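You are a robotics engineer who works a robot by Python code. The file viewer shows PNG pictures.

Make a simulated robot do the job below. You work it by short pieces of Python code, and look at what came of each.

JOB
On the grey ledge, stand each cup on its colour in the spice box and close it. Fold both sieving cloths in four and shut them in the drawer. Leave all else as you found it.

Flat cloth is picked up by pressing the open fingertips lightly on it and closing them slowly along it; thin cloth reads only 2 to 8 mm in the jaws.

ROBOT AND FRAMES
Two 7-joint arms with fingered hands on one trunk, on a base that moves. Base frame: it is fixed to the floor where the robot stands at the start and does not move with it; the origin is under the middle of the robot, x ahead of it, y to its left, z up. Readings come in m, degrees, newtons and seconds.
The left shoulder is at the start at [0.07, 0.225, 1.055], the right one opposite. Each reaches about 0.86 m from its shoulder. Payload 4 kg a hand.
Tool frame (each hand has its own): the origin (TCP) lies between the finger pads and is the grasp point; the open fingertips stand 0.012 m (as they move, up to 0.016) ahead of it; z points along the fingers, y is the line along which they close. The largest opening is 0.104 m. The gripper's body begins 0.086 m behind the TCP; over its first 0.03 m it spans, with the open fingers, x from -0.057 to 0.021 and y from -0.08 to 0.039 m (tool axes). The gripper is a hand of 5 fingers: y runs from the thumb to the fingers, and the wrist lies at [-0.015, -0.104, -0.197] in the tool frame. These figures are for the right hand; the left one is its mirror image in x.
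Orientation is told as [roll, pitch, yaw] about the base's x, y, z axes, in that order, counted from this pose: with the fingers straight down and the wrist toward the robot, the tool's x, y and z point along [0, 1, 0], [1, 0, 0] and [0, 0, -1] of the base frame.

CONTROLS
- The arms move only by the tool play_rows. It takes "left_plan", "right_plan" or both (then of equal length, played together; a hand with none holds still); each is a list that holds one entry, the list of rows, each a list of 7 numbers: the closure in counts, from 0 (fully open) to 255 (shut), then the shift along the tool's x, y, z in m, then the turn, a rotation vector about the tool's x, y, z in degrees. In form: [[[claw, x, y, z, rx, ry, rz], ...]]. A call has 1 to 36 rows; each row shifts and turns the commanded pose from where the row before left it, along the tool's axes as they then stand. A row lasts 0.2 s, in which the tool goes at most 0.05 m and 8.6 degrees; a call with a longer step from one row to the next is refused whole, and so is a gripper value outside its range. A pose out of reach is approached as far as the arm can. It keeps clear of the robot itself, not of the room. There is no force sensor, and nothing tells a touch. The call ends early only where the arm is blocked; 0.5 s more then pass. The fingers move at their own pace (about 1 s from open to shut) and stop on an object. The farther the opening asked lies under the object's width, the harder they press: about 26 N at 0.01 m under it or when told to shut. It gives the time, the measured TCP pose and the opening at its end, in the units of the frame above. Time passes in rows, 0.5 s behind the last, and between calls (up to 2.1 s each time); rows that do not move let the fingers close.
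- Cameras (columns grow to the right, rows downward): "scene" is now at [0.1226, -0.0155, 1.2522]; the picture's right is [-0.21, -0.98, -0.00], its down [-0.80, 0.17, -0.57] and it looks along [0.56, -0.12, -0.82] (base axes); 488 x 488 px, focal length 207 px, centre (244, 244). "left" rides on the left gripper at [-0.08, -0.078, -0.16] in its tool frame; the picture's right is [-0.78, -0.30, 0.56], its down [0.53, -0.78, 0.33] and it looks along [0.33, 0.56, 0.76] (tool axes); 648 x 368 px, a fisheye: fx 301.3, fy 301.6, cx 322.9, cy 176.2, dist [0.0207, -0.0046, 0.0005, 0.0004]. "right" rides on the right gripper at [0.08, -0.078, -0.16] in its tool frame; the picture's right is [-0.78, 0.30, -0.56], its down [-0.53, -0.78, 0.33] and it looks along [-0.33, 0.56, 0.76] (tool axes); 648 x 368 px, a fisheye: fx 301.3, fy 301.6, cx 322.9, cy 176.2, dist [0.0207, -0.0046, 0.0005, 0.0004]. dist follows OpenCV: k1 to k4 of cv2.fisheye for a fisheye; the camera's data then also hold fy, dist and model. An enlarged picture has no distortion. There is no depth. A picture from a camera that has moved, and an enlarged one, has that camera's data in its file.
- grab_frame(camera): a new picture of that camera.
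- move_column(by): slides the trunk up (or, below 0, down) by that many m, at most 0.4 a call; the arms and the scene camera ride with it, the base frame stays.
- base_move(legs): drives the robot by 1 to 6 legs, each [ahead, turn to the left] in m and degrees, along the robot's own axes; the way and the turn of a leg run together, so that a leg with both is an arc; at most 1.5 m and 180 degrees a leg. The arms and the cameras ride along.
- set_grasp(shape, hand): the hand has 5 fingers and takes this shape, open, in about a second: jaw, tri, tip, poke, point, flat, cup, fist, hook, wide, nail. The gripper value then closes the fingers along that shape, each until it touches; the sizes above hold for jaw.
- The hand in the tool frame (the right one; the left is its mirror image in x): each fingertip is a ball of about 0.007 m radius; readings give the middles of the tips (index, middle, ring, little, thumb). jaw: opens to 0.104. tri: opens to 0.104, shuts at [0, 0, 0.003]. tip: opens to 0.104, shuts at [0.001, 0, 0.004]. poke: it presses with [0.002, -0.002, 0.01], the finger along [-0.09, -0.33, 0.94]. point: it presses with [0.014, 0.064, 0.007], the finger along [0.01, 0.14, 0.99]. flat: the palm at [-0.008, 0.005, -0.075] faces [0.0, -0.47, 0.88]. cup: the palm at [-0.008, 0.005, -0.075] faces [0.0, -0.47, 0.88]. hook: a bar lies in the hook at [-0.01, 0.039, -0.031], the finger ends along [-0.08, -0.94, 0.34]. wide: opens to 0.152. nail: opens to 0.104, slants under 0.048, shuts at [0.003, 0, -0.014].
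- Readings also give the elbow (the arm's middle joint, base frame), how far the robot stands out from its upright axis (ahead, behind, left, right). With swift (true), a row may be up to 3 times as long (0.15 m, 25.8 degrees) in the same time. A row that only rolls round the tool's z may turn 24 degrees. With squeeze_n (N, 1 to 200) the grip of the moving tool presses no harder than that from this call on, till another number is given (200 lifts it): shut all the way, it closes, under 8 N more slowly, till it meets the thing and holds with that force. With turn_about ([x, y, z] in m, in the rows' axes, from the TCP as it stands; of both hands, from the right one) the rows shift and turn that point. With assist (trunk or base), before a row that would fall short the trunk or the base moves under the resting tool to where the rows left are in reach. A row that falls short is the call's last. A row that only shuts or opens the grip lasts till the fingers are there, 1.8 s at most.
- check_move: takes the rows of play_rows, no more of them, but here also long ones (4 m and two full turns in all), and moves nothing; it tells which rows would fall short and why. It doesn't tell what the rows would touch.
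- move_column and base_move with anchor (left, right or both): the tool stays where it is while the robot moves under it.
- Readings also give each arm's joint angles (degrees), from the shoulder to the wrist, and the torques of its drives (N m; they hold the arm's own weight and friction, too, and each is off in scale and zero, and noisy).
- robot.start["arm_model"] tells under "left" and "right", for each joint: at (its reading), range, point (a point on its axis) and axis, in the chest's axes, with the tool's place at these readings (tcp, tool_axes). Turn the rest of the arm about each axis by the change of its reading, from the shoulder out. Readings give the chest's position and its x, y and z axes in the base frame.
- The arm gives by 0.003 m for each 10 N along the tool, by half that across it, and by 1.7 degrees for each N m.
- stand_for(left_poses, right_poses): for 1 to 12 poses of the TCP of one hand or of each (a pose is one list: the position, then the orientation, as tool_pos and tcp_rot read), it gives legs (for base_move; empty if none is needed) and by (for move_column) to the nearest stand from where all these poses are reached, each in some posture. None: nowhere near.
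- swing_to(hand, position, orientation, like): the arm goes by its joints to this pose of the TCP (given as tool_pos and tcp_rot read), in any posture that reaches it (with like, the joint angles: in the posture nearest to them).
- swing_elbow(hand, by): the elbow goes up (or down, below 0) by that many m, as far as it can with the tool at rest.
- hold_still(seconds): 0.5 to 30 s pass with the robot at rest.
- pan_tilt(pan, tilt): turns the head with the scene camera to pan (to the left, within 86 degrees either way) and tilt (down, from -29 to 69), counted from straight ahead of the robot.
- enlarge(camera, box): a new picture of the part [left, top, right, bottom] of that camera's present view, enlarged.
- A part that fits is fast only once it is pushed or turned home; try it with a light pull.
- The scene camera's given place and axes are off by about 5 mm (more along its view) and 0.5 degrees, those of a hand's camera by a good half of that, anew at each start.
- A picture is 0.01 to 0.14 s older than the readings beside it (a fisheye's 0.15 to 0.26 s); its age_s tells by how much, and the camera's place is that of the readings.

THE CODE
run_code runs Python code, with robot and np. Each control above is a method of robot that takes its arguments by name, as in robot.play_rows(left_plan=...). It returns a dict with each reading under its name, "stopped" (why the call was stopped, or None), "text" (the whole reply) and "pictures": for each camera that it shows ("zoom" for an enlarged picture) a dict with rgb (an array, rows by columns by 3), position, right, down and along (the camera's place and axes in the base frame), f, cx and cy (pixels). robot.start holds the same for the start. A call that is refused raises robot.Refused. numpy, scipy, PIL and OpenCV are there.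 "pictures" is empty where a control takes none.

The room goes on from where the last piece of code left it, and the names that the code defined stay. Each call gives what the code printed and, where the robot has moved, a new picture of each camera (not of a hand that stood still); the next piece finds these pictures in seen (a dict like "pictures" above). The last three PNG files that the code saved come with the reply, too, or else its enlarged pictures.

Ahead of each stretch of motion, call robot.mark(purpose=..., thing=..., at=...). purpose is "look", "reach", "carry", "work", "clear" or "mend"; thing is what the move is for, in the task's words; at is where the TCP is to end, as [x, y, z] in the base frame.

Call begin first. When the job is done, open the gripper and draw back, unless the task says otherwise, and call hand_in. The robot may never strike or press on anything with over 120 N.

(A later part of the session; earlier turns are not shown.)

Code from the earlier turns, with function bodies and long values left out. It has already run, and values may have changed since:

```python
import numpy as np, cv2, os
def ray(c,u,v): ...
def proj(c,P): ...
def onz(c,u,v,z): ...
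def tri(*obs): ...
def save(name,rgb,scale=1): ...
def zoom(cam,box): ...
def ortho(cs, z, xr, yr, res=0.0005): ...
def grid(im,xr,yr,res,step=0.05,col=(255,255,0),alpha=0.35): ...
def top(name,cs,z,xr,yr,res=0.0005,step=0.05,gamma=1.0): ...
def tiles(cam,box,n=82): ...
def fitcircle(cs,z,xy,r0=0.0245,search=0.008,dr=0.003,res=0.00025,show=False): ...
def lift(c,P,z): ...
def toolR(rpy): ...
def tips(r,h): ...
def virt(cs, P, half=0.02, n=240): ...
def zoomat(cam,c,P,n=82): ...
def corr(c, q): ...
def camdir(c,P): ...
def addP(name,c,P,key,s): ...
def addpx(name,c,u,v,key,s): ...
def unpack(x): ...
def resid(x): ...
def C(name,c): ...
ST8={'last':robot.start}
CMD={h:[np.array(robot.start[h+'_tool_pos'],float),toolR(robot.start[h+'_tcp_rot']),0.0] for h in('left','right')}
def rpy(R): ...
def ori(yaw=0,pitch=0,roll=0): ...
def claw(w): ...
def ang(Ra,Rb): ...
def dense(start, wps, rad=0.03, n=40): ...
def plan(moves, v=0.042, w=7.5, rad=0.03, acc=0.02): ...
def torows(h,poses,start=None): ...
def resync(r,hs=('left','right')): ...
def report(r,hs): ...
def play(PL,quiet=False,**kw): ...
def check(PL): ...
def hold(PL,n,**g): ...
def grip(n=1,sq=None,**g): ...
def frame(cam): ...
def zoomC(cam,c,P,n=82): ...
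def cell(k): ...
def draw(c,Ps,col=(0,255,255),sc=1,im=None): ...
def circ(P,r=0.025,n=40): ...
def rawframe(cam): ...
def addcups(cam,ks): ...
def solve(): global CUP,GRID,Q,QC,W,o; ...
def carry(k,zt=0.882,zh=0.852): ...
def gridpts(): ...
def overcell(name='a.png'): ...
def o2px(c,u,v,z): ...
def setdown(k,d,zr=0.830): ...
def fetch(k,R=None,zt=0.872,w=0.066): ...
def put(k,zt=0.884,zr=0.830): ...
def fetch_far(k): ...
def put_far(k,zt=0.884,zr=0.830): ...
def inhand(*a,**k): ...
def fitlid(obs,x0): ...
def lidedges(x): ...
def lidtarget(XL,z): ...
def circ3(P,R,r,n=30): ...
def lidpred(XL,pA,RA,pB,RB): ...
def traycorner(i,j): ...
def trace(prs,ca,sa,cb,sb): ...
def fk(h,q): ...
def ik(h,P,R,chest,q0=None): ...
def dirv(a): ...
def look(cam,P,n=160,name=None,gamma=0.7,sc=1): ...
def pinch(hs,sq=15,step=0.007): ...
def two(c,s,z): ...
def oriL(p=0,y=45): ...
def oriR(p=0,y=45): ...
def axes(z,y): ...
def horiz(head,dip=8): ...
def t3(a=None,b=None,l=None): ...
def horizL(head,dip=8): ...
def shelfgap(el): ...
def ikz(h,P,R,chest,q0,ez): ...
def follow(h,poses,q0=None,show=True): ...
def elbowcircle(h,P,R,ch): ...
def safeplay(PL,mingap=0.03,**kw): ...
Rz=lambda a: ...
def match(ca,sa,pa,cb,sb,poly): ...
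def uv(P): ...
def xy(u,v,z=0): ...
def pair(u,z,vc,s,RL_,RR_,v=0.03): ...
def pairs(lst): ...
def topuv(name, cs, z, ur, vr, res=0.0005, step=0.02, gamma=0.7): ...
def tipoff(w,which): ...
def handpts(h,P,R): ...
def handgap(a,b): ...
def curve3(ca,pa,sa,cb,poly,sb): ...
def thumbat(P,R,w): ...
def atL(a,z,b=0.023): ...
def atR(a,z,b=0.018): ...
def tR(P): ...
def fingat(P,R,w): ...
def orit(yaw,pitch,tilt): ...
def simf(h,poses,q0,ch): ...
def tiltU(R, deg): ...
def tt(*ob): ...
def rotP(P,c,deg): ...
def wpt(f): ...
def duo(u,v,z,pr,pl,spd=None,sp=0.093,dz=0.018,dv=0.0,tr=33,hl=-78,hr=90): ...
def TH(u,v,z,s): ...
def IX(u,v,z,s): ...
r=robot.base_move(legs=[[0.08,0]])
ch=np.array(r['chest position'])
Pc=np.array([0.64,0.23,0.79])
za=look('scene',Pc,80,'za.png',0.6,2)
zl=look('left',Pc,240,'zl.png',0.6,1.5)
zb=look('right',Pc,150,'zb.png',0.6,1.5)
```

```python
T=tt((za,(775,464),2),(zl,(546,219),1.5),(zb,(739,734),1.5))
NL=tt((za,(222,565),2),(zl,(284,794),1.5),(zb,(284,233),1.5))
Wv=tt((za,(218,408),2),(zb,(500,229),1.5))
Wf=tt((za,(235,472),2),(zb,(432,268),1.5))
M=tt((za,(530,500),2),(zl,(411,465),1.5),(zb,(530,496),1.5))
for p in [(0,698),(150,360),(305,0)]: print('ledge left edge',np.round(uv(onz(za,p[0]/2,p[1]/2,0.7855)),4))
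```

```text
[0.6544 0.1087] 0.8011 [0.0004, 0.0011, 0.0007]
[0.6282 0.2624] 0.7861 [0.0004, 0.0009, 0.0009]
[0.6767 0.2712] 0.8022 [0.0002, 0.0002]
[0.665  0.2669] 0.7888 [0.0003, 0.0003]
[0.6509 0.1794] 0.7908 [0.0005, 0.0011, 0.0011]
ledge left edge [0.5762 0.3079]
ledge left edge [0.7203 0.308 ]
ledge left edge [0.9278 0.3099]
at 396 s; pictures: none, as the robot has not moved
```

```python
RRp=ori(66,-42);RLp=ori(-20,-5);w_=0.042
def TR(u,v,z,w,s): return (thumbat(xy(u,v,z),RRp,w),RRp,claw(w),s)
wr=[TR(0.645,0.07,0.812,w_,None),TR(0.652,0.092,0.7955,w_,0.012),TR(0.652,0.128,0.7955,w_,0.007),TR(0.652,0.131,0.799,0.024,0.004)]
PP=xy(0.662,0.241,0.7955)
wl=[(PP+[0,0,0.03],RLp,claw(0.004),None),(PP+[0,0,0.008],RLp,claw(0.004),0.012),(PP,RLp,claw(0.004),0.004)]
PL=plan({'right':wr,'left':wl},rad=0.006);g=[handgap(a,b) for a,b in zip(PL['left'],PL['right'])];print(len(g),np.round(min(g),3))
assert min(g)>0.015
robot.mark(purpose='reach',thing='brown sieving cloth',at=list(map(float,wr[-1][0])))
r=safeplay(PL,squeeze_n=6)
for h in ('left','right'): print(h,r[h+'_joint angles'],[(np.round(uv(t),3).tolist(),round(float(t[2]),4)) for t in tips(r,h)[[0,1,4]]])
Pc=xy(0.655,0.13,0.80)
za=look('scene',xy(0.66,0.18,0.80),70,'za.png',0.6,1.8)
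zl=look('left',Pc,120,'zl.png',0.6,1.3)
zb=look('right',Pc,150,'zb.png',0.6,1.3)
```

```text
12 0.04
elbow gap predicted 0.167, worst posture 0.042, end elbow [0.25 0.44 0.91] [ 51.  44. -39.  84.  57. -64.   3.]
STOPPED stopped in row 3 (right hand): the arm was blocked; the commanded pose is now the measured one
  right pos [0.6275 0.1122 0.8462] rot [-0.4, -41.7, 64.7] err mm [-18.4 -76.3  32.4] w 0.0495 t 397.1
  left pos [0.6321 0.2891 0.8382] rot [-0.1, -8.7, -22.3] err mm [-11.    1.4  42.7] w 0.0033 t 397.1
Traceback (most recent call last):
  File "code165", line 10, in <module>
    r=safeplay(PL,squeeze_n=6)
  File "code66", line 11, in safeplay
    r=play(PL,**kw)
  File "code10", line 69, in play
    print('STOPPED',r['stopped']);report(r,PL);resync(r,PL);raise RuntimeError('stopped: '+str(r['stopped']))
                                                            ^^^^^^^^^^^^^^^^^^^^^^^^^^^^^^^^^^^^^^^^^^^^^^^^^
RuntimeError: stopped: stopped in row 3 (right hand): the arm was blocked; the commanded pose is now the measured one
at 397 s; pictures: scene, right, left
```

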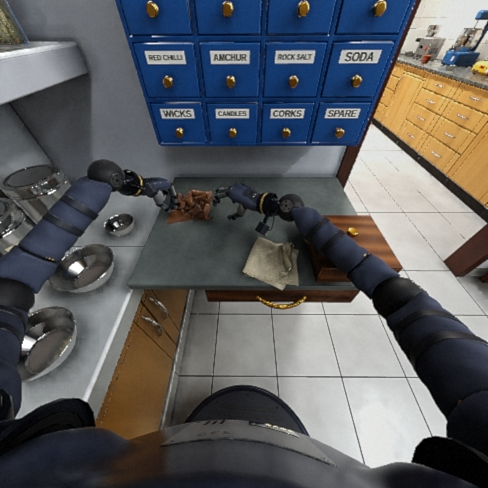

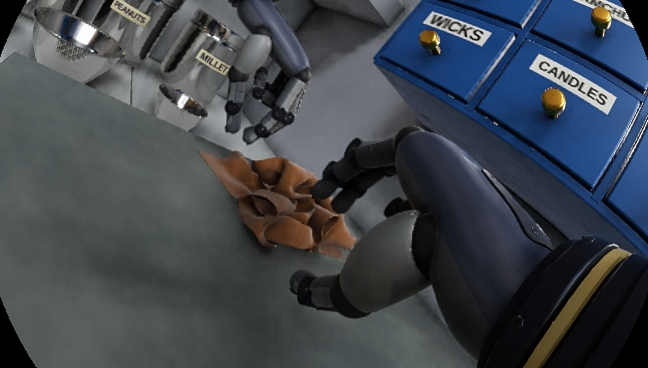

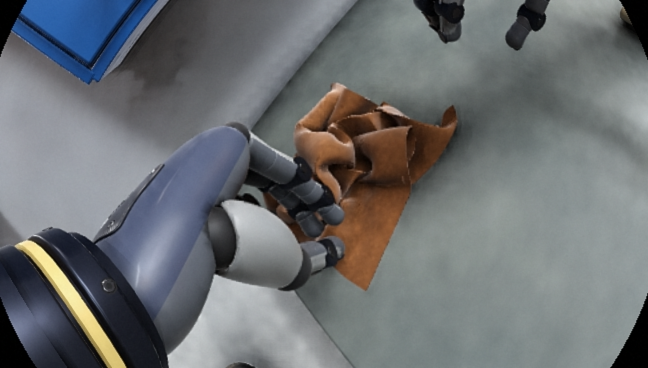

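```python
r=ST8['last'];print(r['text'])
q=r['right_joint angles'];pts=fk('right',q)[2]+np.array(r['chest position']);print([(np.round(uv(p),3).tolist(),round(float(p[2]),3)) for p in pts])
robot.mark(purpose='mend',thing='right forearm off the spice box',at=list(map(float,CMD['right'][0])))
r=robot.swing_elbow(hand='right',by=0.14);ST8['last']=r;print(r['stopped'],r['right_elbow'],r['right_joint angles'],r['right_tool_pos'])
zx=look('scene',xy(0.49,-0.28,0.83),130,'zx.png',0.7,2)
```

```text
clock: 397.1
left_tool_pos: [0.6321, 0.2891, 0.8382]
left_tcp_rot: [-0.1, -8.7, -22.3]
left_grip_width: 0.0033
left_shape: tri
left_fingertips: [[-0.0084, 0.0094, 0.004], [0.0086, 0.0084, 0.0044], [0.0246, -0.0073, -0.0543], [0.036, -0.0074, -0.0617], [0.0001, -0.0108, 0.0035]]
left_joint angles: [50.8, 47.6, -36.2, 89.6, 60.9, -64.6, 2.7]
left_joint torques: [15.43, 3.8, 7.04, 3.55, 0.09, 0.81, -0.08]
left_elbow: [0.241, 0.46, 0.919]
right_tool_pos: [0.6275, 0.1122, 0.8462]
right_tcp_rot: [-0.4, -41.7, 64.7]
right_grip_width: 0.0495
right_shape: tri
right_fingertips: [[0.0093, 0.0308, 0.0033], [-0.0093, 0.0304, 0.0045], [-0.0251, -0.0067, -0.0557], [-0.0351, -0.0076, -0.0617], [-0.0001, -0.0316, 0.0032]]
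right_joint angles: [55.7, 14.5, -55.9, 74.1, 92.1, -28.7, -41.6]
right_joint torques: [18.04, -1.03, 6.07, 4.73, 0.52, 0.97, 0.03]
right_elbow: [0.325, -0.292, 0.879]
left joints allow a turn about the tool's z of: [100.0, -170.0]
right joints allow a turn about the tool's z of: [0.0, -80.0]
trunk travel left (down, up): [-0.547, 0.393]
robot x, y, heading: [-0.0206, -0.0035, 0.2]
stands out: [0.7, 0.27, 0.54, 0.37]
chest position: [-0.0191, 0.0005, 1.0523]
chest axes: [[1.0, 0.0, 0.0002], [0.0, 1.0, -0.0006], [-0.0002, 0.0006, 1.0]]
head pan, tilt: [4.1, 48.0]
stopped in row 3 (right hand): the arm was blocked; the commanded pose is now the measured one
[([0.04, -0.158], 1.052), ([0.035, -0.227], 1.052), ([0.112, -0.258], 0.998), ([0.303, -0.314], 0.879), ([0.388, -0.259], 0.885), ([0.543, -0.122], 0.924), ([0.57, -0.075], 0.913)]
None [0.357, -0.321, 0.974] [75.6, 20.4, -89.9, 74.1, 151.4, -9.9, -75.1] [0.6287, 0.1117, 0.8469]
at 399 s; pictures: scene, right, zx.png
```

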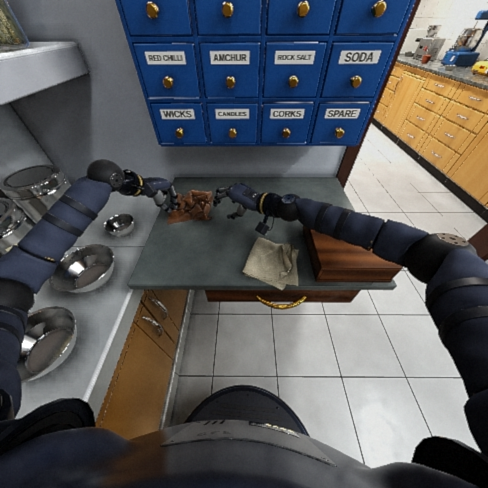

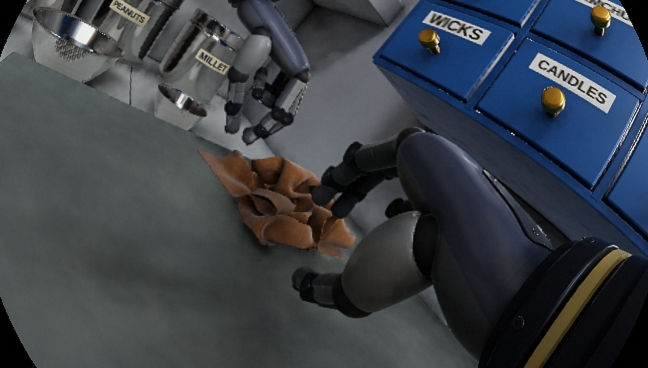

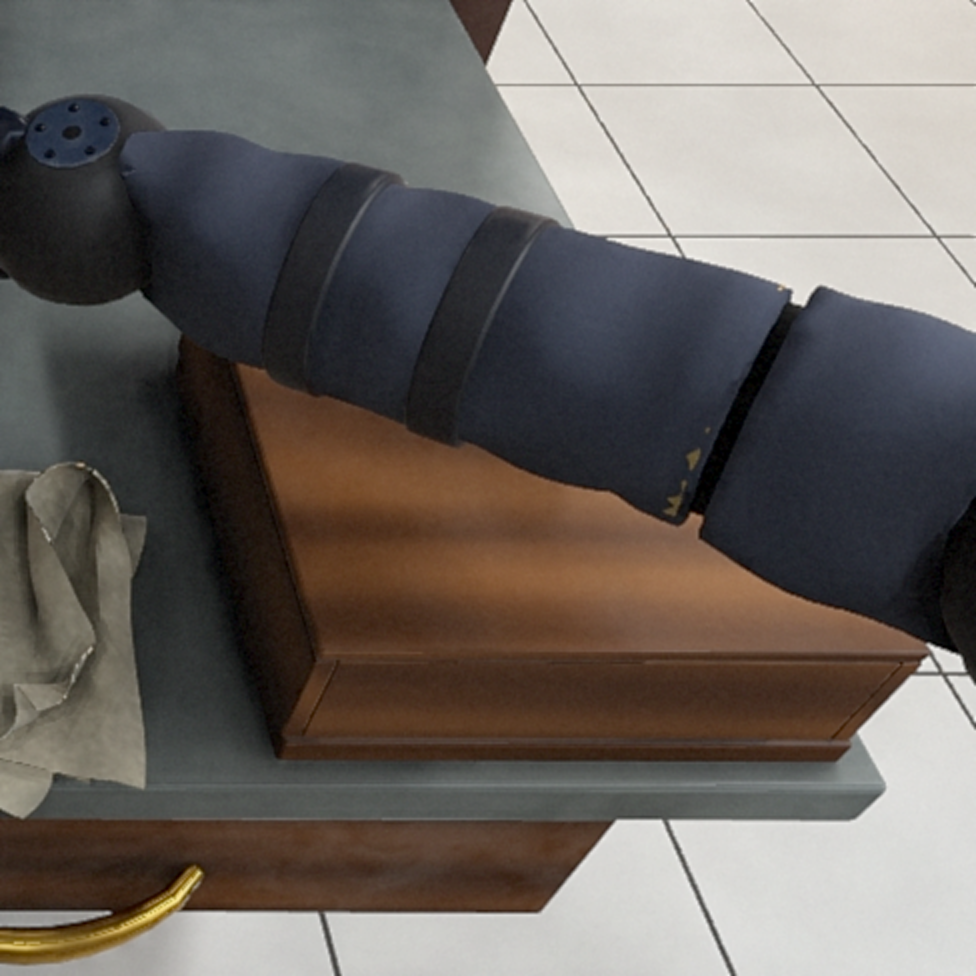

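```python
def boxgap(h,q,ch_):
    pts=fk(h,q)[2]+ch_;g=9
    for a,b,ra,rb in ((pts[3],pts[5],0.058,0.042),(pts[1],pts[3],0.06,0.058)):
        for t in np.linspace(0,1,14):
            p=a+(b-a)*t;u,v=uv(p);rr=ra+(rb-ra)*t
            for lo,hi in (((0.403,-0.39,0.78),(0.60,-0.194,0.848)),((0.487,-0.306,0.84),(0.513,-0.28,0.879)),((0.393,-0.42,0.7),(0.98,0.308,0.7855))):
                d=np.maximum(np.maximum(np.array(lo)-[u,v,p[2]],np.array([u,v,p[2]])-hi),0);g=min(g,np.linalg.norm(d)-rr)
    return g
print('at the stop',boxgap('right',q,ch),'now',boxgap('right',r['right_joint angles'],ch))
resync(r);ch=np.array(r['chest position'])
for hdg,pit,tl in ((66,-42,0),(60,-32,0),(70,-30,15),(75,-30,25),(55,-35,0),(65,-34,15)):
    R_=tiltU(ori(hdg,pit),tl) if tl else ori(hdg,pit)
    wp=[(thumbat(xy(0.652,0.092,0.7955),R_,0.036),R_,100,None),(thumbat(xy(0.652,0.131,0.797),R_,0.03),R_,100,None)]
    P_=plan({'right':wp})['right'];o=simf('right',P_,r['right_joint angles'],ch)
    f=wp[-1][0]+R_@tipoff(0.03,'finger')
    print(hdg,pit,tl,np.round(o[-1][0]),np.round(o[-1][1],2),'box %.3f'%min(boxgap('right',q_,ch) for q_,e in o),'fingers',np.round(uv(f),3),round(f[2],3))
```

```text
at the stop -0.002372910830830313 now 0.0446742260310156
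66 -42 0 [ 70.   4. -84.  53. 151. -16. -82.] [ 0.36 -0.23  0.94] box 0.022 fingers [0.668 0.161] 0.826
60 -32 0 [  85.    1. -108.   56.  152.   -6.  -58.] [ 0.38 -0.21  1.02] box 0.051 fingers [0.673 0.162] 0.819
70 -30 15 [  90.   -0. -116.   61.  154.    2.  -64.] [ 0.38 -0.21  1.04] box 0.050 fingers [0.668 0.166] 0.818
75 -30 25 [  91.   -0. -119.   65.  155.   10.  -71.] [ 0.38 -0.2   1.05] box 0.048 fingers [0.665 0.167] 0.818
55 -35 0 [  85.    2. -110.   61.  156.    4.  -59.] [ 0.38 -0.22  1.02] box 0.048 fingers [0.675 0.16 ] 0.821
65 -34 15 [  89.    1. -116.   65.  157.   11.  -66.] [ 0.38 -0.21  1.04] box 0.048 fingers [0.67  0.163] 0.821
at 399 s; pictures: none, as the robot has not moved
```

```python
for hdg,pit in ((60,-32),(62,-26)):
  R_=ori(hdg,pit)
  for P_,nm in ((CMD['right'][0],'start'),(thumbat(xy(0.652,0.131,0.797),R_,0.03),'end')):
    q=np.array([60,10,-65,65,100,-25,-40.])
    for ez in (0.90,0.925,0.95,0.975):
        q,e,el=ikz('right',P_,R_,ch,q,ez);print(hdg,pit,nm,ez,np.round(q),round(e,1),'box %.3f'%boxgap('right',q,ch))
```

```text
60 -32 start 0.9 [ 60.  14. -59.  76.  71. -35. -17.] 0.0 box 0.019
60 -32 start 0.925 [ 65.  16. -67.  76.  76. -30. -13.] 0.0 box 0.035
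60 -32 start 0.95 [ 70.  18. -76.  76.  80. -24. -11.] 0.0 box 0.052
60 -32 start 0.975 [ 75.  19. -84.  76.  85. -19.  -9.] 0.0 box 0.066
60 -32 end 0.9 [ 61.  -2. -58.  56.  72. -31. -27.] 0.0 box 0.009
60 -32 end 0.925 [ 66.   1. -70.  56.  81. -24. -23.] 0.0 box 0.023
60 -32 end 0.95 [ 71.   2. -81.  56.  91. -19. -22.] 0.0 box 0.042
60 -32 end 0.975 [ 76.   3. -91.  56. 103. -13. -25.] 0.0 box 0.059
62 -26 start 0.9 [ 60.  10. -53.  73.  69. -46. -20.] 0.0 box 0.021
62 -26 start 0.925 [ 65.  13. -62.  73.  75. -40. -17.] 0.0 box 0.038
62 -26 start 0.95 [ 70.  15. -71.  73.  81. -35. -15.] 0.0 box 0.056
62 -26 start 0.975 [ 75.  16. -80.  73.  87. -29. -14.] 0.0 box 0.073
62 -26 end 0.9 [ 60.  -8. -47.  51.  64. -43. -31.] 0.0 box 0.021
62 -26 end 0.925 [ 65.  -4. -62.  51.  77. -35. -27.] 0.0 box 0.029
62 -26 end 0.95 [ 71.  -1. -74.  51.  88. -29. -26.] 0.0 box 0.047
62 -26 end 0.975 [ 76.  -0. -86.  51. 100. -24. -26.] 0.0 box 0.066
at 399 s; pictures: none, as the robot has not moved
```

```python
_safe0=safeplay
def safeplay(PL,mingap=0.03,**kw):
    if 'right' in PL:
        ch_=np.array(ST8['last']['chest position']);o=follow('right',PL['right'],show=False);g=min(boxgap('right',q_,ch_) for q_,e in o);print('right arm gap to box/ledge %.3f'%g);assert g>0.015
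    if 'left' in PL and 'right' in PL:
        g=min(handgap(a,b) for a,b in zip(PL['left'],PL['right']));assert g>0.008,g
    return _safe0(PL,mingap,**kw)
RRp=ori(62,-32);w_=0.036
CMD['right'][2]=claw(0.048);CMD['left'][2]=claw(0.004)
wr=[TR(0.645,0.075,0.812,w_,None),TR(0.652,0.092,0.7975,w_,0.012)]
wl=[(PP+[0,0,0.025],RLp,claw(0.004),None),(PP+[0,0,0.008],RLp,claw(0.004),0.012),(PP,RLp,claw(0.004),0.004)]
PL=plan({'right':wr,'left':wl},rad=0.006,w=3)
robot.mark(purpose='reach',thing='brown sieving cloth',at=list(map(float,TR(0.652,0.131,0.799,0.024,0)[0])))
r=safeplay(PL,squeeze_n=6)
for h in ('left','right'): print(h,r[h+'_joint angles'],r[h+'_elbow'],[(np.round(uv(t),3).tolist(),round(float(t[2]),4)) for t in tips(r,h)[[0,1,4]]])
print(boxgap('right',r['right_joint angles'],ch))
Pc=xy(0.655,0.13,0.80)
za=look('scene',xy(0.66,0.18,0.80),70,'za.png',0.6,1.8)
zl=look('left',Pc,120,'zl.png',0.6,1.3)
zb=look('right',Pc,150,'zb.png',0.6,1.3)
```

```text
right arm gap to box/ledge 0.049
elbow gap predicted 0.172, worst posture 0.049, end elbow [0.25 0.45 0.91] [ 50.  44. -39.  84.  57. -64.   3.]
  right pos [0.6511 0.1555 0.8127] rot [0.0, -32.0, 62.2] err mm [-1.9 -0.3 -0.4] w 0.0363 t 400.6
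  left pos [0.6433 0.2875 0.7983] rot [-0.1, -5.4, -19.9] err mm [ 0.2 -0.2  2.8] w 0.0033 t 400.6
  left elbow [0.251, 0.446, 0.908] gap 0.186
left [50.6, 44.2, -38.7, 84.3, 57.3, -63.9, 3.5] [0.251, 0.446, 0.908] [([0.668, 0.229], 0.7952), ([0.674, 0.245], 0.7947), ([0.654, 0.245], 0.7944)]
right [82.1, 7.6, -101.2, 59.5, 141.7, -11.1, -55.2] [0.377, -0.249, 1.002] [([0.666, 0.133], 0.8222), ([0.681, 0.123], 0.8223), ([0.65, 0.091], 0.7976)]
0.06911637921551332
at 401 s; pictures: scene, right, left, za.png, zl.png, zb.png
```

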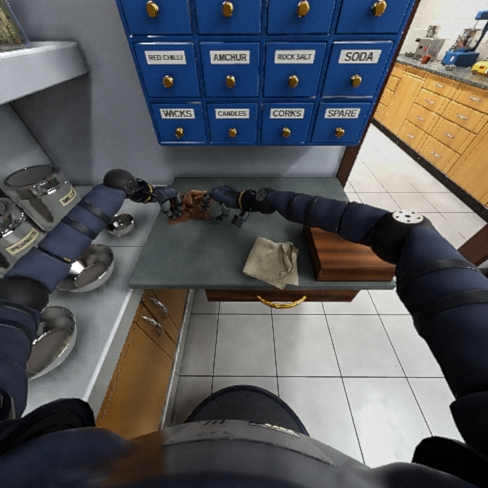

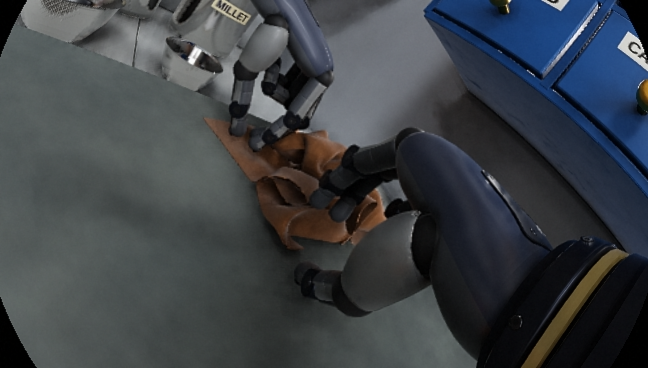

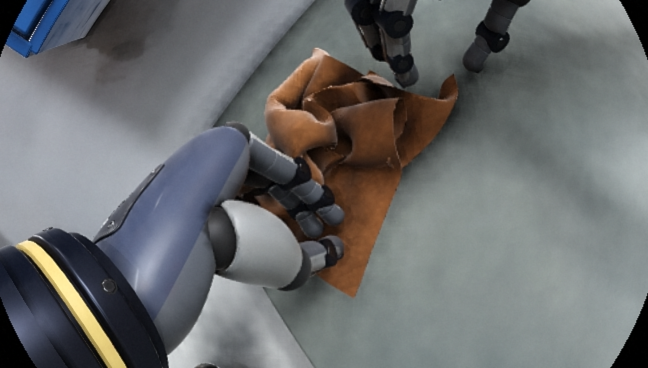

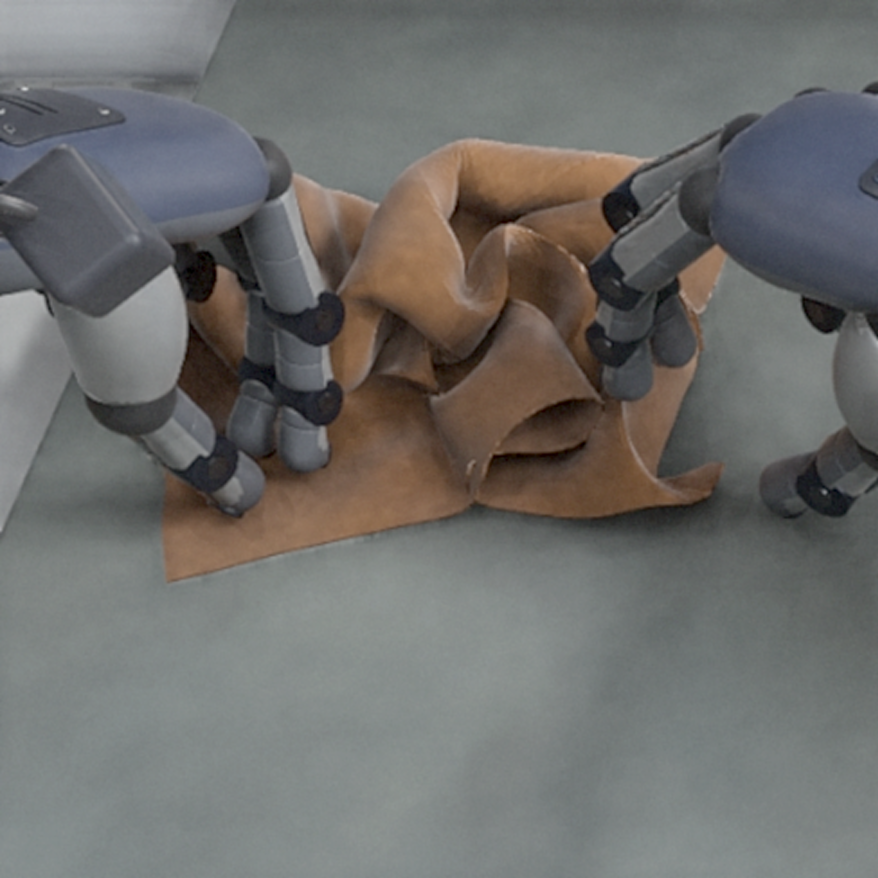

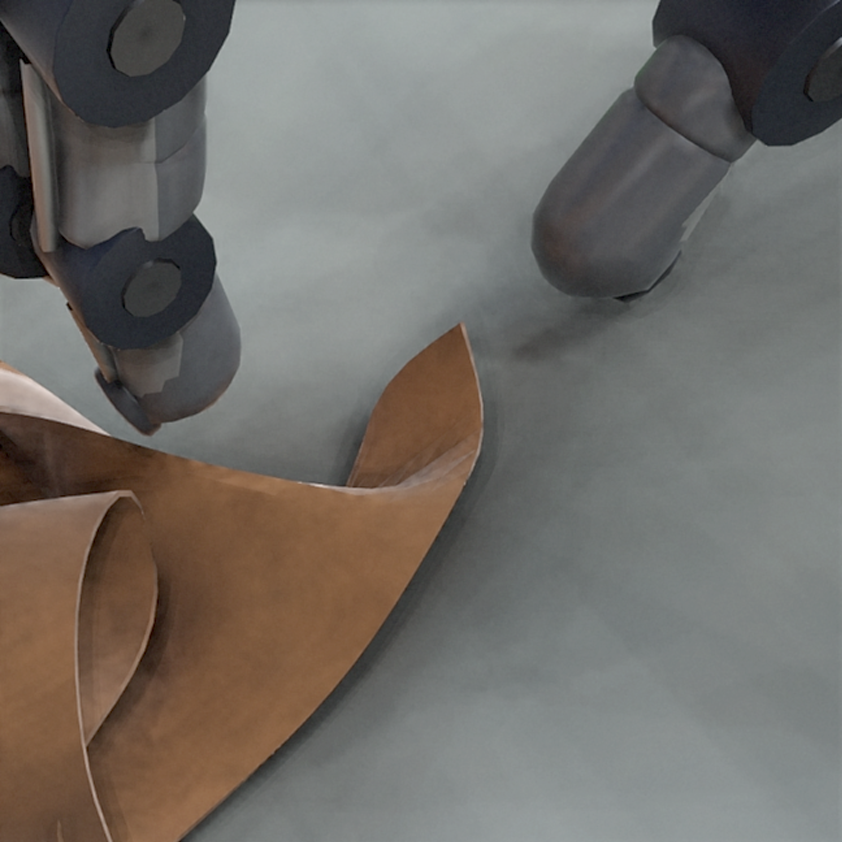

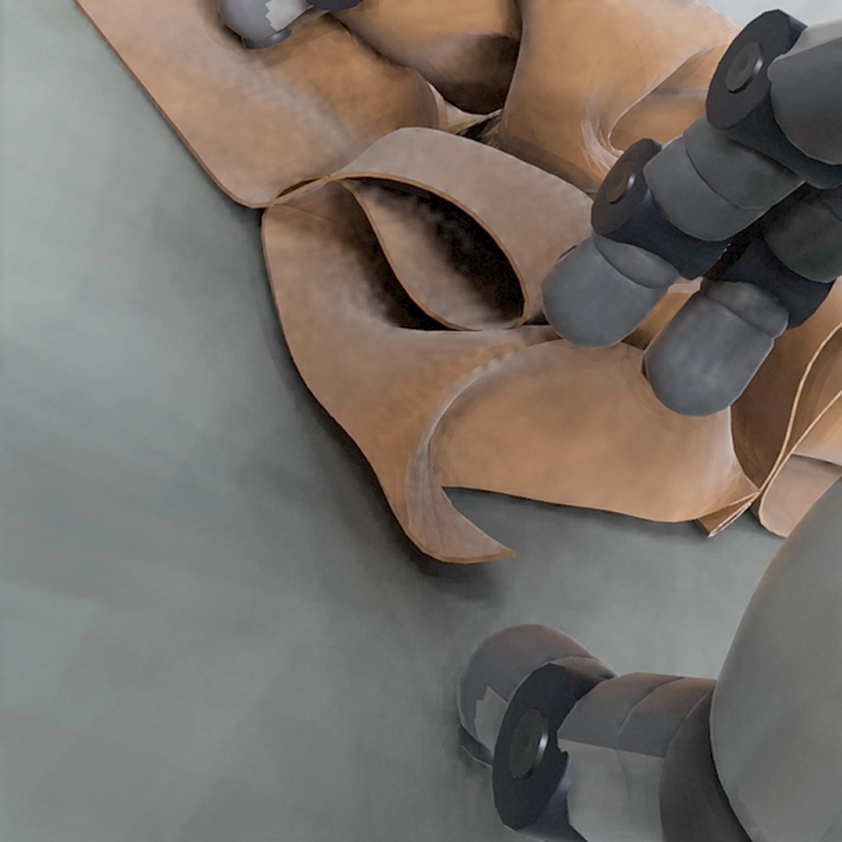

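```python
wr=[TR(0.652,0.100,0.7945,0.052,0.006),TR(0.652,0.122,0.7945,0.052,0.006),TR(0.652,0.130,0.797,0.048,0.005),TR(0.651,0.131,0.808,0.024,0.004)]
PL=plan({'right':wr,'left':[(PP+[0,0,0.0012],RLp,claw(0.004),0.002)]},rad=0.003)
r=safeplay(PL,squeeze_n=6)
for h in ('right',): print(h,r[h+'_joint angles'],r[h+'_elbow'],[(np.round(uv(t),3).tolist(),round(float(t[2]),4)) for t in tips(r,h)[[0,1,4]]])
Pc=xy(0.655,0.135,0.81)
za=look('scene',xy(0.66,0.16,0.80),55,'za.png',0.6,1.8)
zl=look('left',Pc,140,'zl.png',0.6,1.3)
zb=look('right',Pc,150,'zb.png',0.6,1.3)
```

```text
right arm gap to box/ledge 0.070
elbow gap predicted 0.186, worst posture 0.068, end elbow [0.25 0.45 0.91] [ 51.  44. -39.  84.  57. -64.   3.]
  right pos [0.6457 0.1899 0.8198] rot [-0.1, -32.0, 62.2] err mm [-1.1 -0.2 -0.6] w 0.0271 t 403.1
  left pos [0.6434 0.2875 0.7983] rot [-0.1, -5.4, -19.9] err mm [ 0.3 -0.2  1.6] w 0.0033 t 403.1
  left elbow [0.251, 0.446, 0.908] gap 0.186
right [83.7, 2.6, -103.4, 56.9, 140.5, -9.3, -50.6] [0.379, -0.221, 1.011] [([0.659, 0.164], 0.8267), ([0.675, 0.154], 0.8265), ([0.648, 0.129], 0.8058)]
at 403 s; pictures: scene, right, za.png, zl.png, zb.png
```

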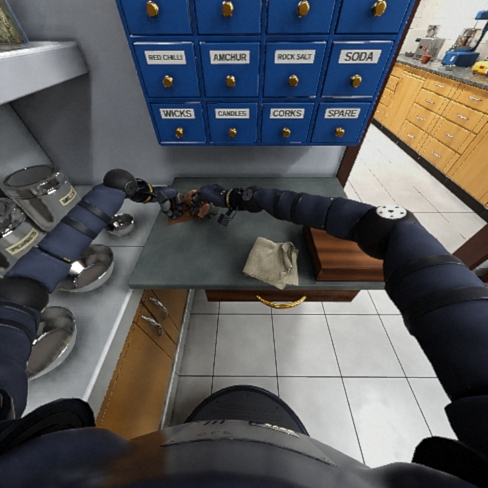

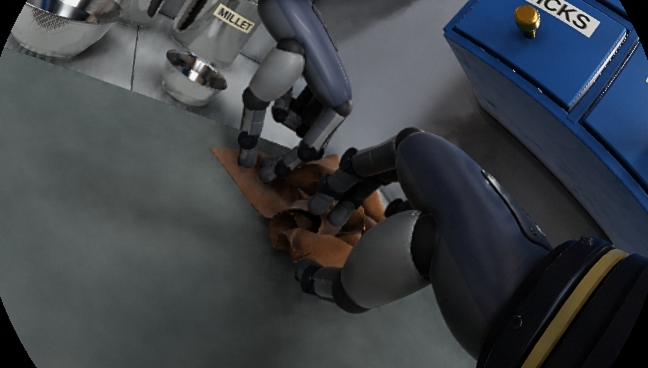

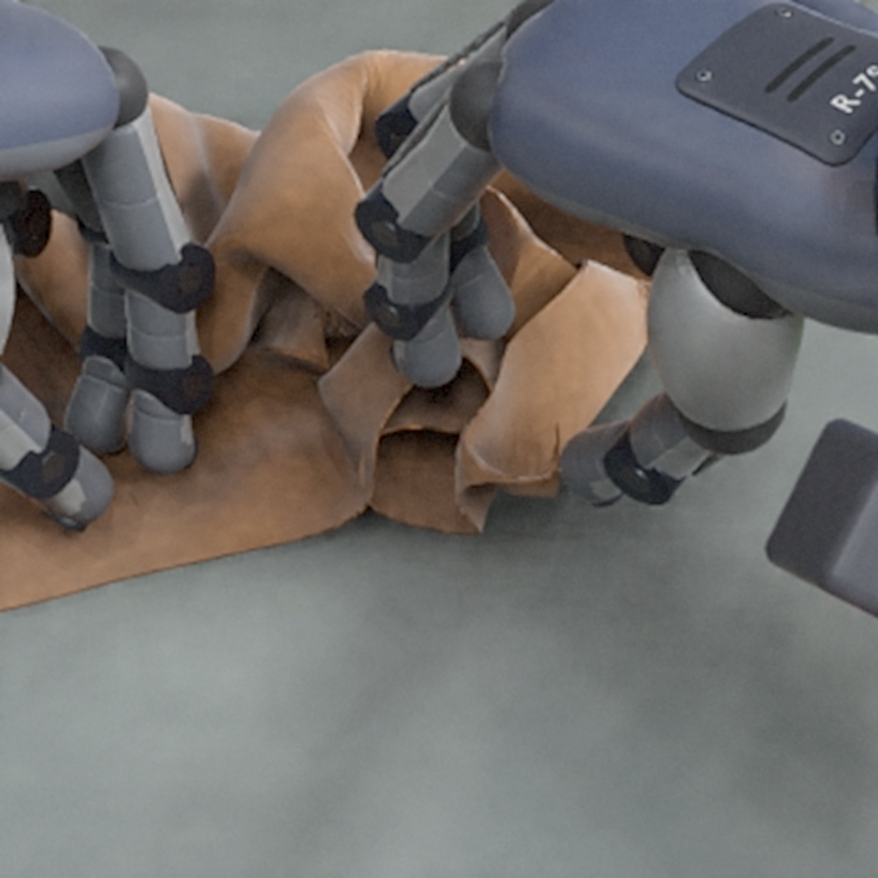

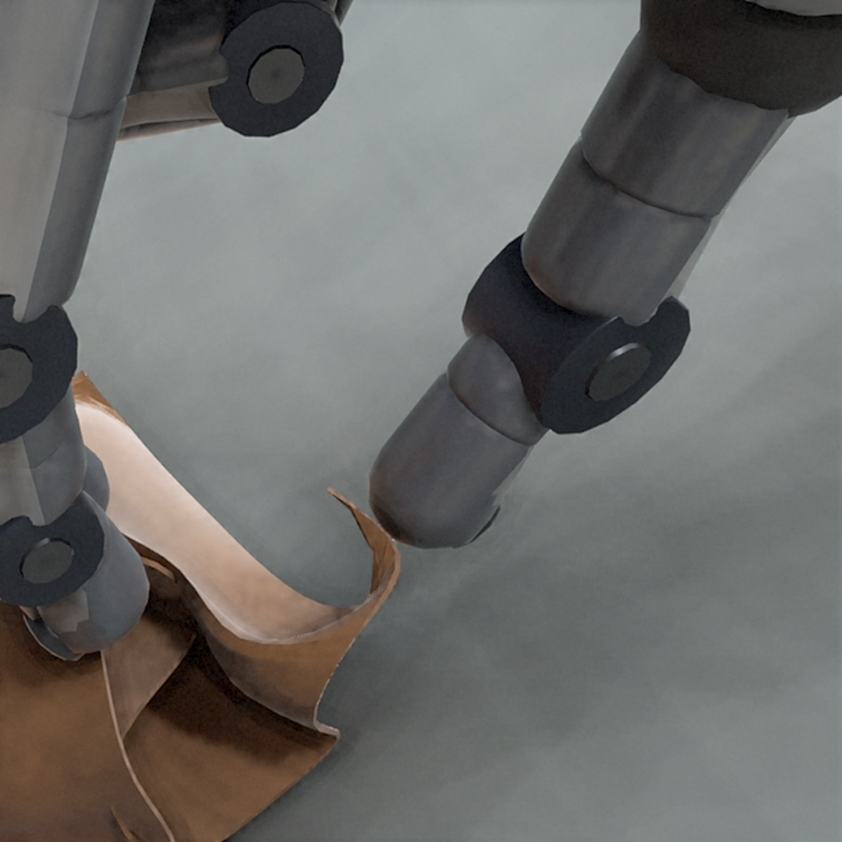

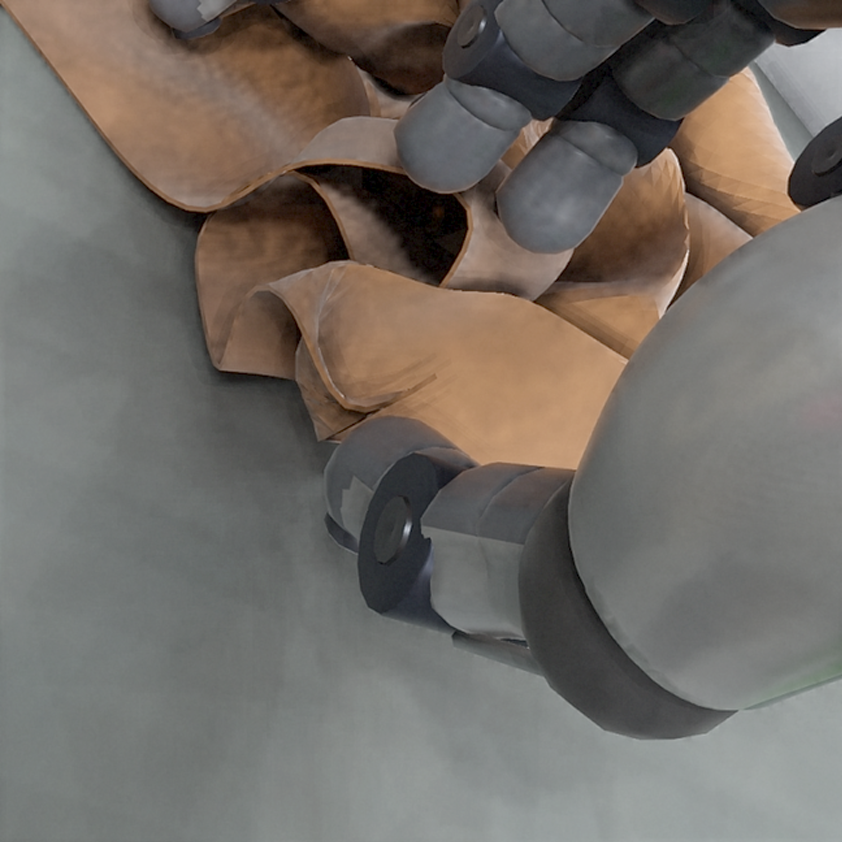

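```python
Pc=xy(0.652,0.142,0.803)
za=look('scene',Pc,30,'za.png',0.6,2)
zl=look('left',Pc,90,'zl.png',0.6,1.5)
zb=look('right',Pc,100,'zb.png',0.6,1.5)
```

```text
at 403 s; pictures: za.png, zl.png, zb.png
```

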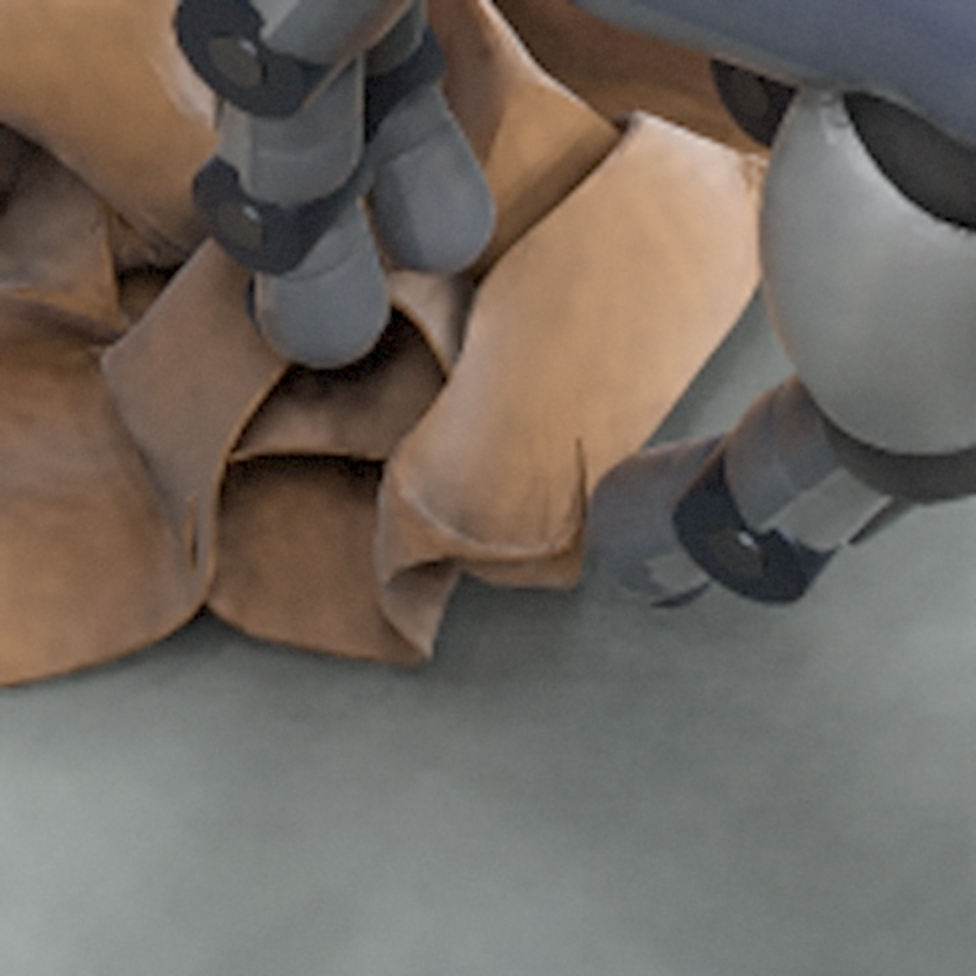

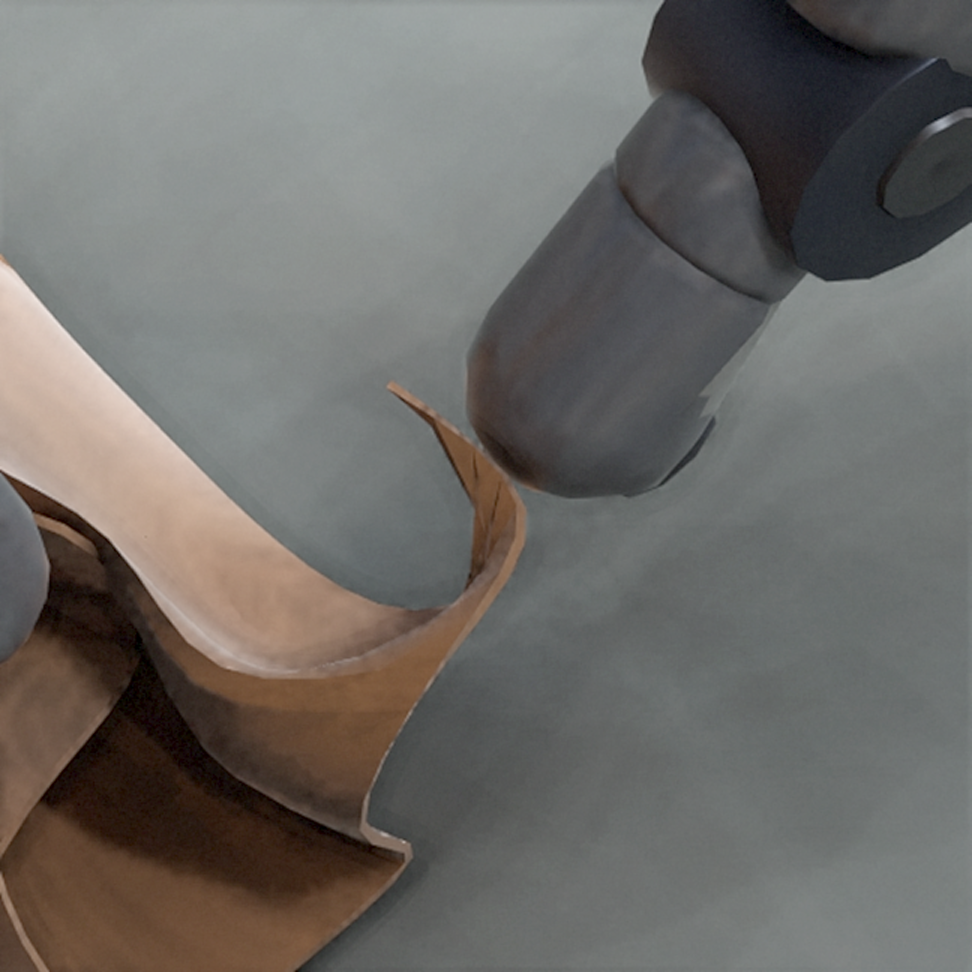

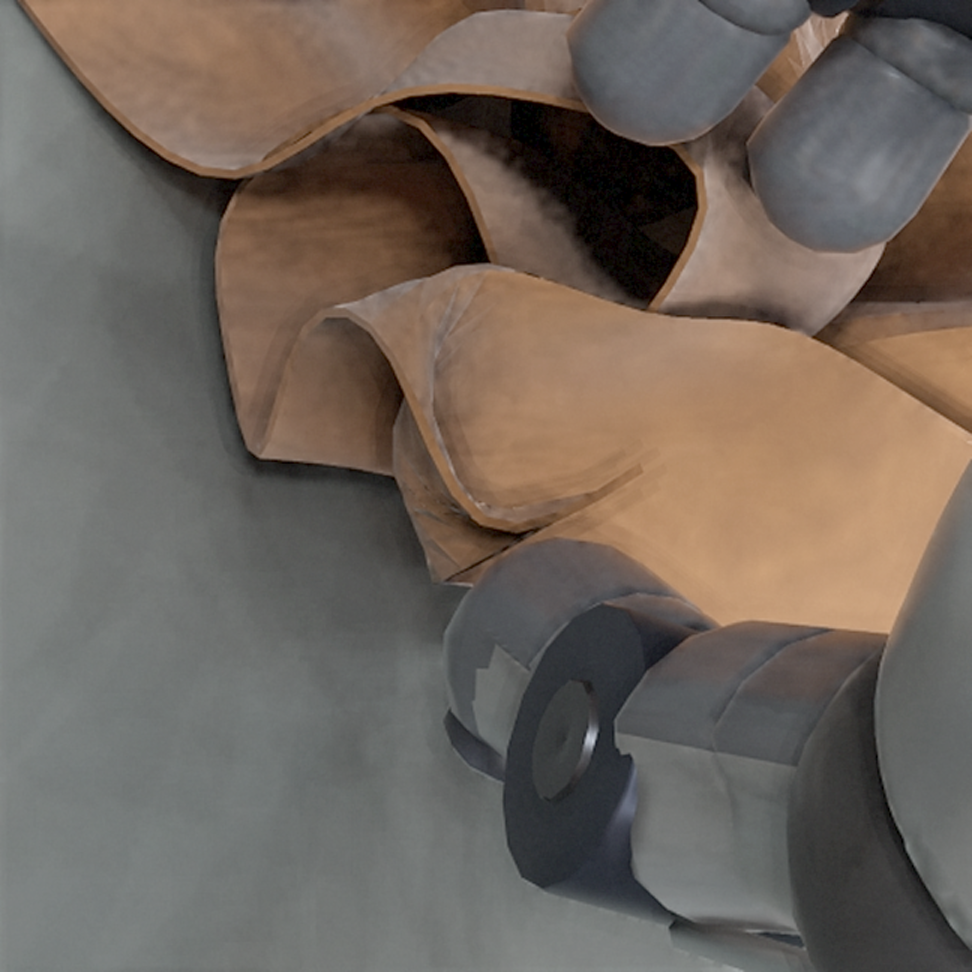

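```python
T=tt((za,(580,438),2),(zl,(389,386),1.5),(zb,(640,467),1.5))
B1=tt((za,(570,545),2),(zl,(522,520),1.5),(zb,(510,528),1.5))
B2=tt((za,(578,587),2),(zb,(443,583),1.5))
B3=tt((za,(402,490),2),(zl,(230,668),1.5),(zb,(470,275),1.5))
B4=tt((za,(430,660),2),(zl,(409,855),1.5),(zb,(260,458),1.5))
print('top edge');h=curve3(zb,[(580,502),(540,523),(470,508),(435,450),(400,380),(345,312)],1.5,zl,[(389,386),(440,420),(490,462),(518,495),(522,540),(490,600),(440,670),(395,740),(365,810),(370,832)],1.5)
```

```text
[0.6516 0.1366] 0.8144 [0.0007, 0.0009, 0.001]
[0.6444 0.1376] 0.8062 [0.0006, 0.0019, 0.0023]
[0.6436 0.1368] 0.8015 [0.0008, 0.0008]
[0.6499 0.1561] 0.81 [0.0015, 0.0004, 0.0012]
[0.645  0.1555] 0.7893 [0.0008, 0.0008, 0.001]
top edge
(580, 502) [0.6495 0.1367] 0.8114 0.0
(540, 523) [0.6475 0.1366] 0.8091 0.0
(470, 508) [0.6424 0.1384] 0.8083 0.0
(435, 450) [0.639  0.1414] 0.8104 0.0
(400, 380) [0.6367 0.1458] 0.8121 0.0
(345, 312) [0.6376 0.1534] 0.8096 0.0
at 403 s; pictures: none, as the robot has not moved
```

```python
def FR(u,v,z,w,s): return (fingat(xy(u,v,z),RRp,w),RRp,claw(w),s)
wr=[FR(0.653,0.148,0.822,0.012,0.005),FR(0.652,0.147,0.811,0.012,0.004),FR(0.649,0.143,0.807,0.0,0.002)]
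PL=plan({'right':wr},rad=0.002);PL['right']+=[PL['right'][-1]]*2
r=safeplay(PL,squeeze_n=7)
print(r['right_fingertips'],[(np.round(uv(t),3).tolist(),round(float(t[2]),4)) for t in tips(r,'right')[[0,1,4]]])
za=look('scene',Pc,40,'za.png',0.6,1.8)
zl=look('left',Pc,110,'zl.png',0.6,1.3)
zb=look('right',Pc,130,'zb.png',0.6,1.3)
```

```text
right arm gap to box/ledge 0.075
  right pos [0.6326 0.1814 0.8068] rot [-0.1, -32.0, 62.2] err mm [-0.7 -0.5  0.1] w 0.0 t 405.4
[[0.0104, 0.0016, 0.0038], [-0.0083, 0.0011, 0.0049], [-0.025, -0.0063, -0.0548], [-0.0363, -0.0077, -0.0615], [0.0005, -0.0075, 0.0048]] [([0.637, 0.144], 0.8044), ([0.653, 0.134], 0.8032), ([0.642, 0.133], 0.7988)]
at 407 s; pictures: scene, right, za.png, zl.png, zb.png
```

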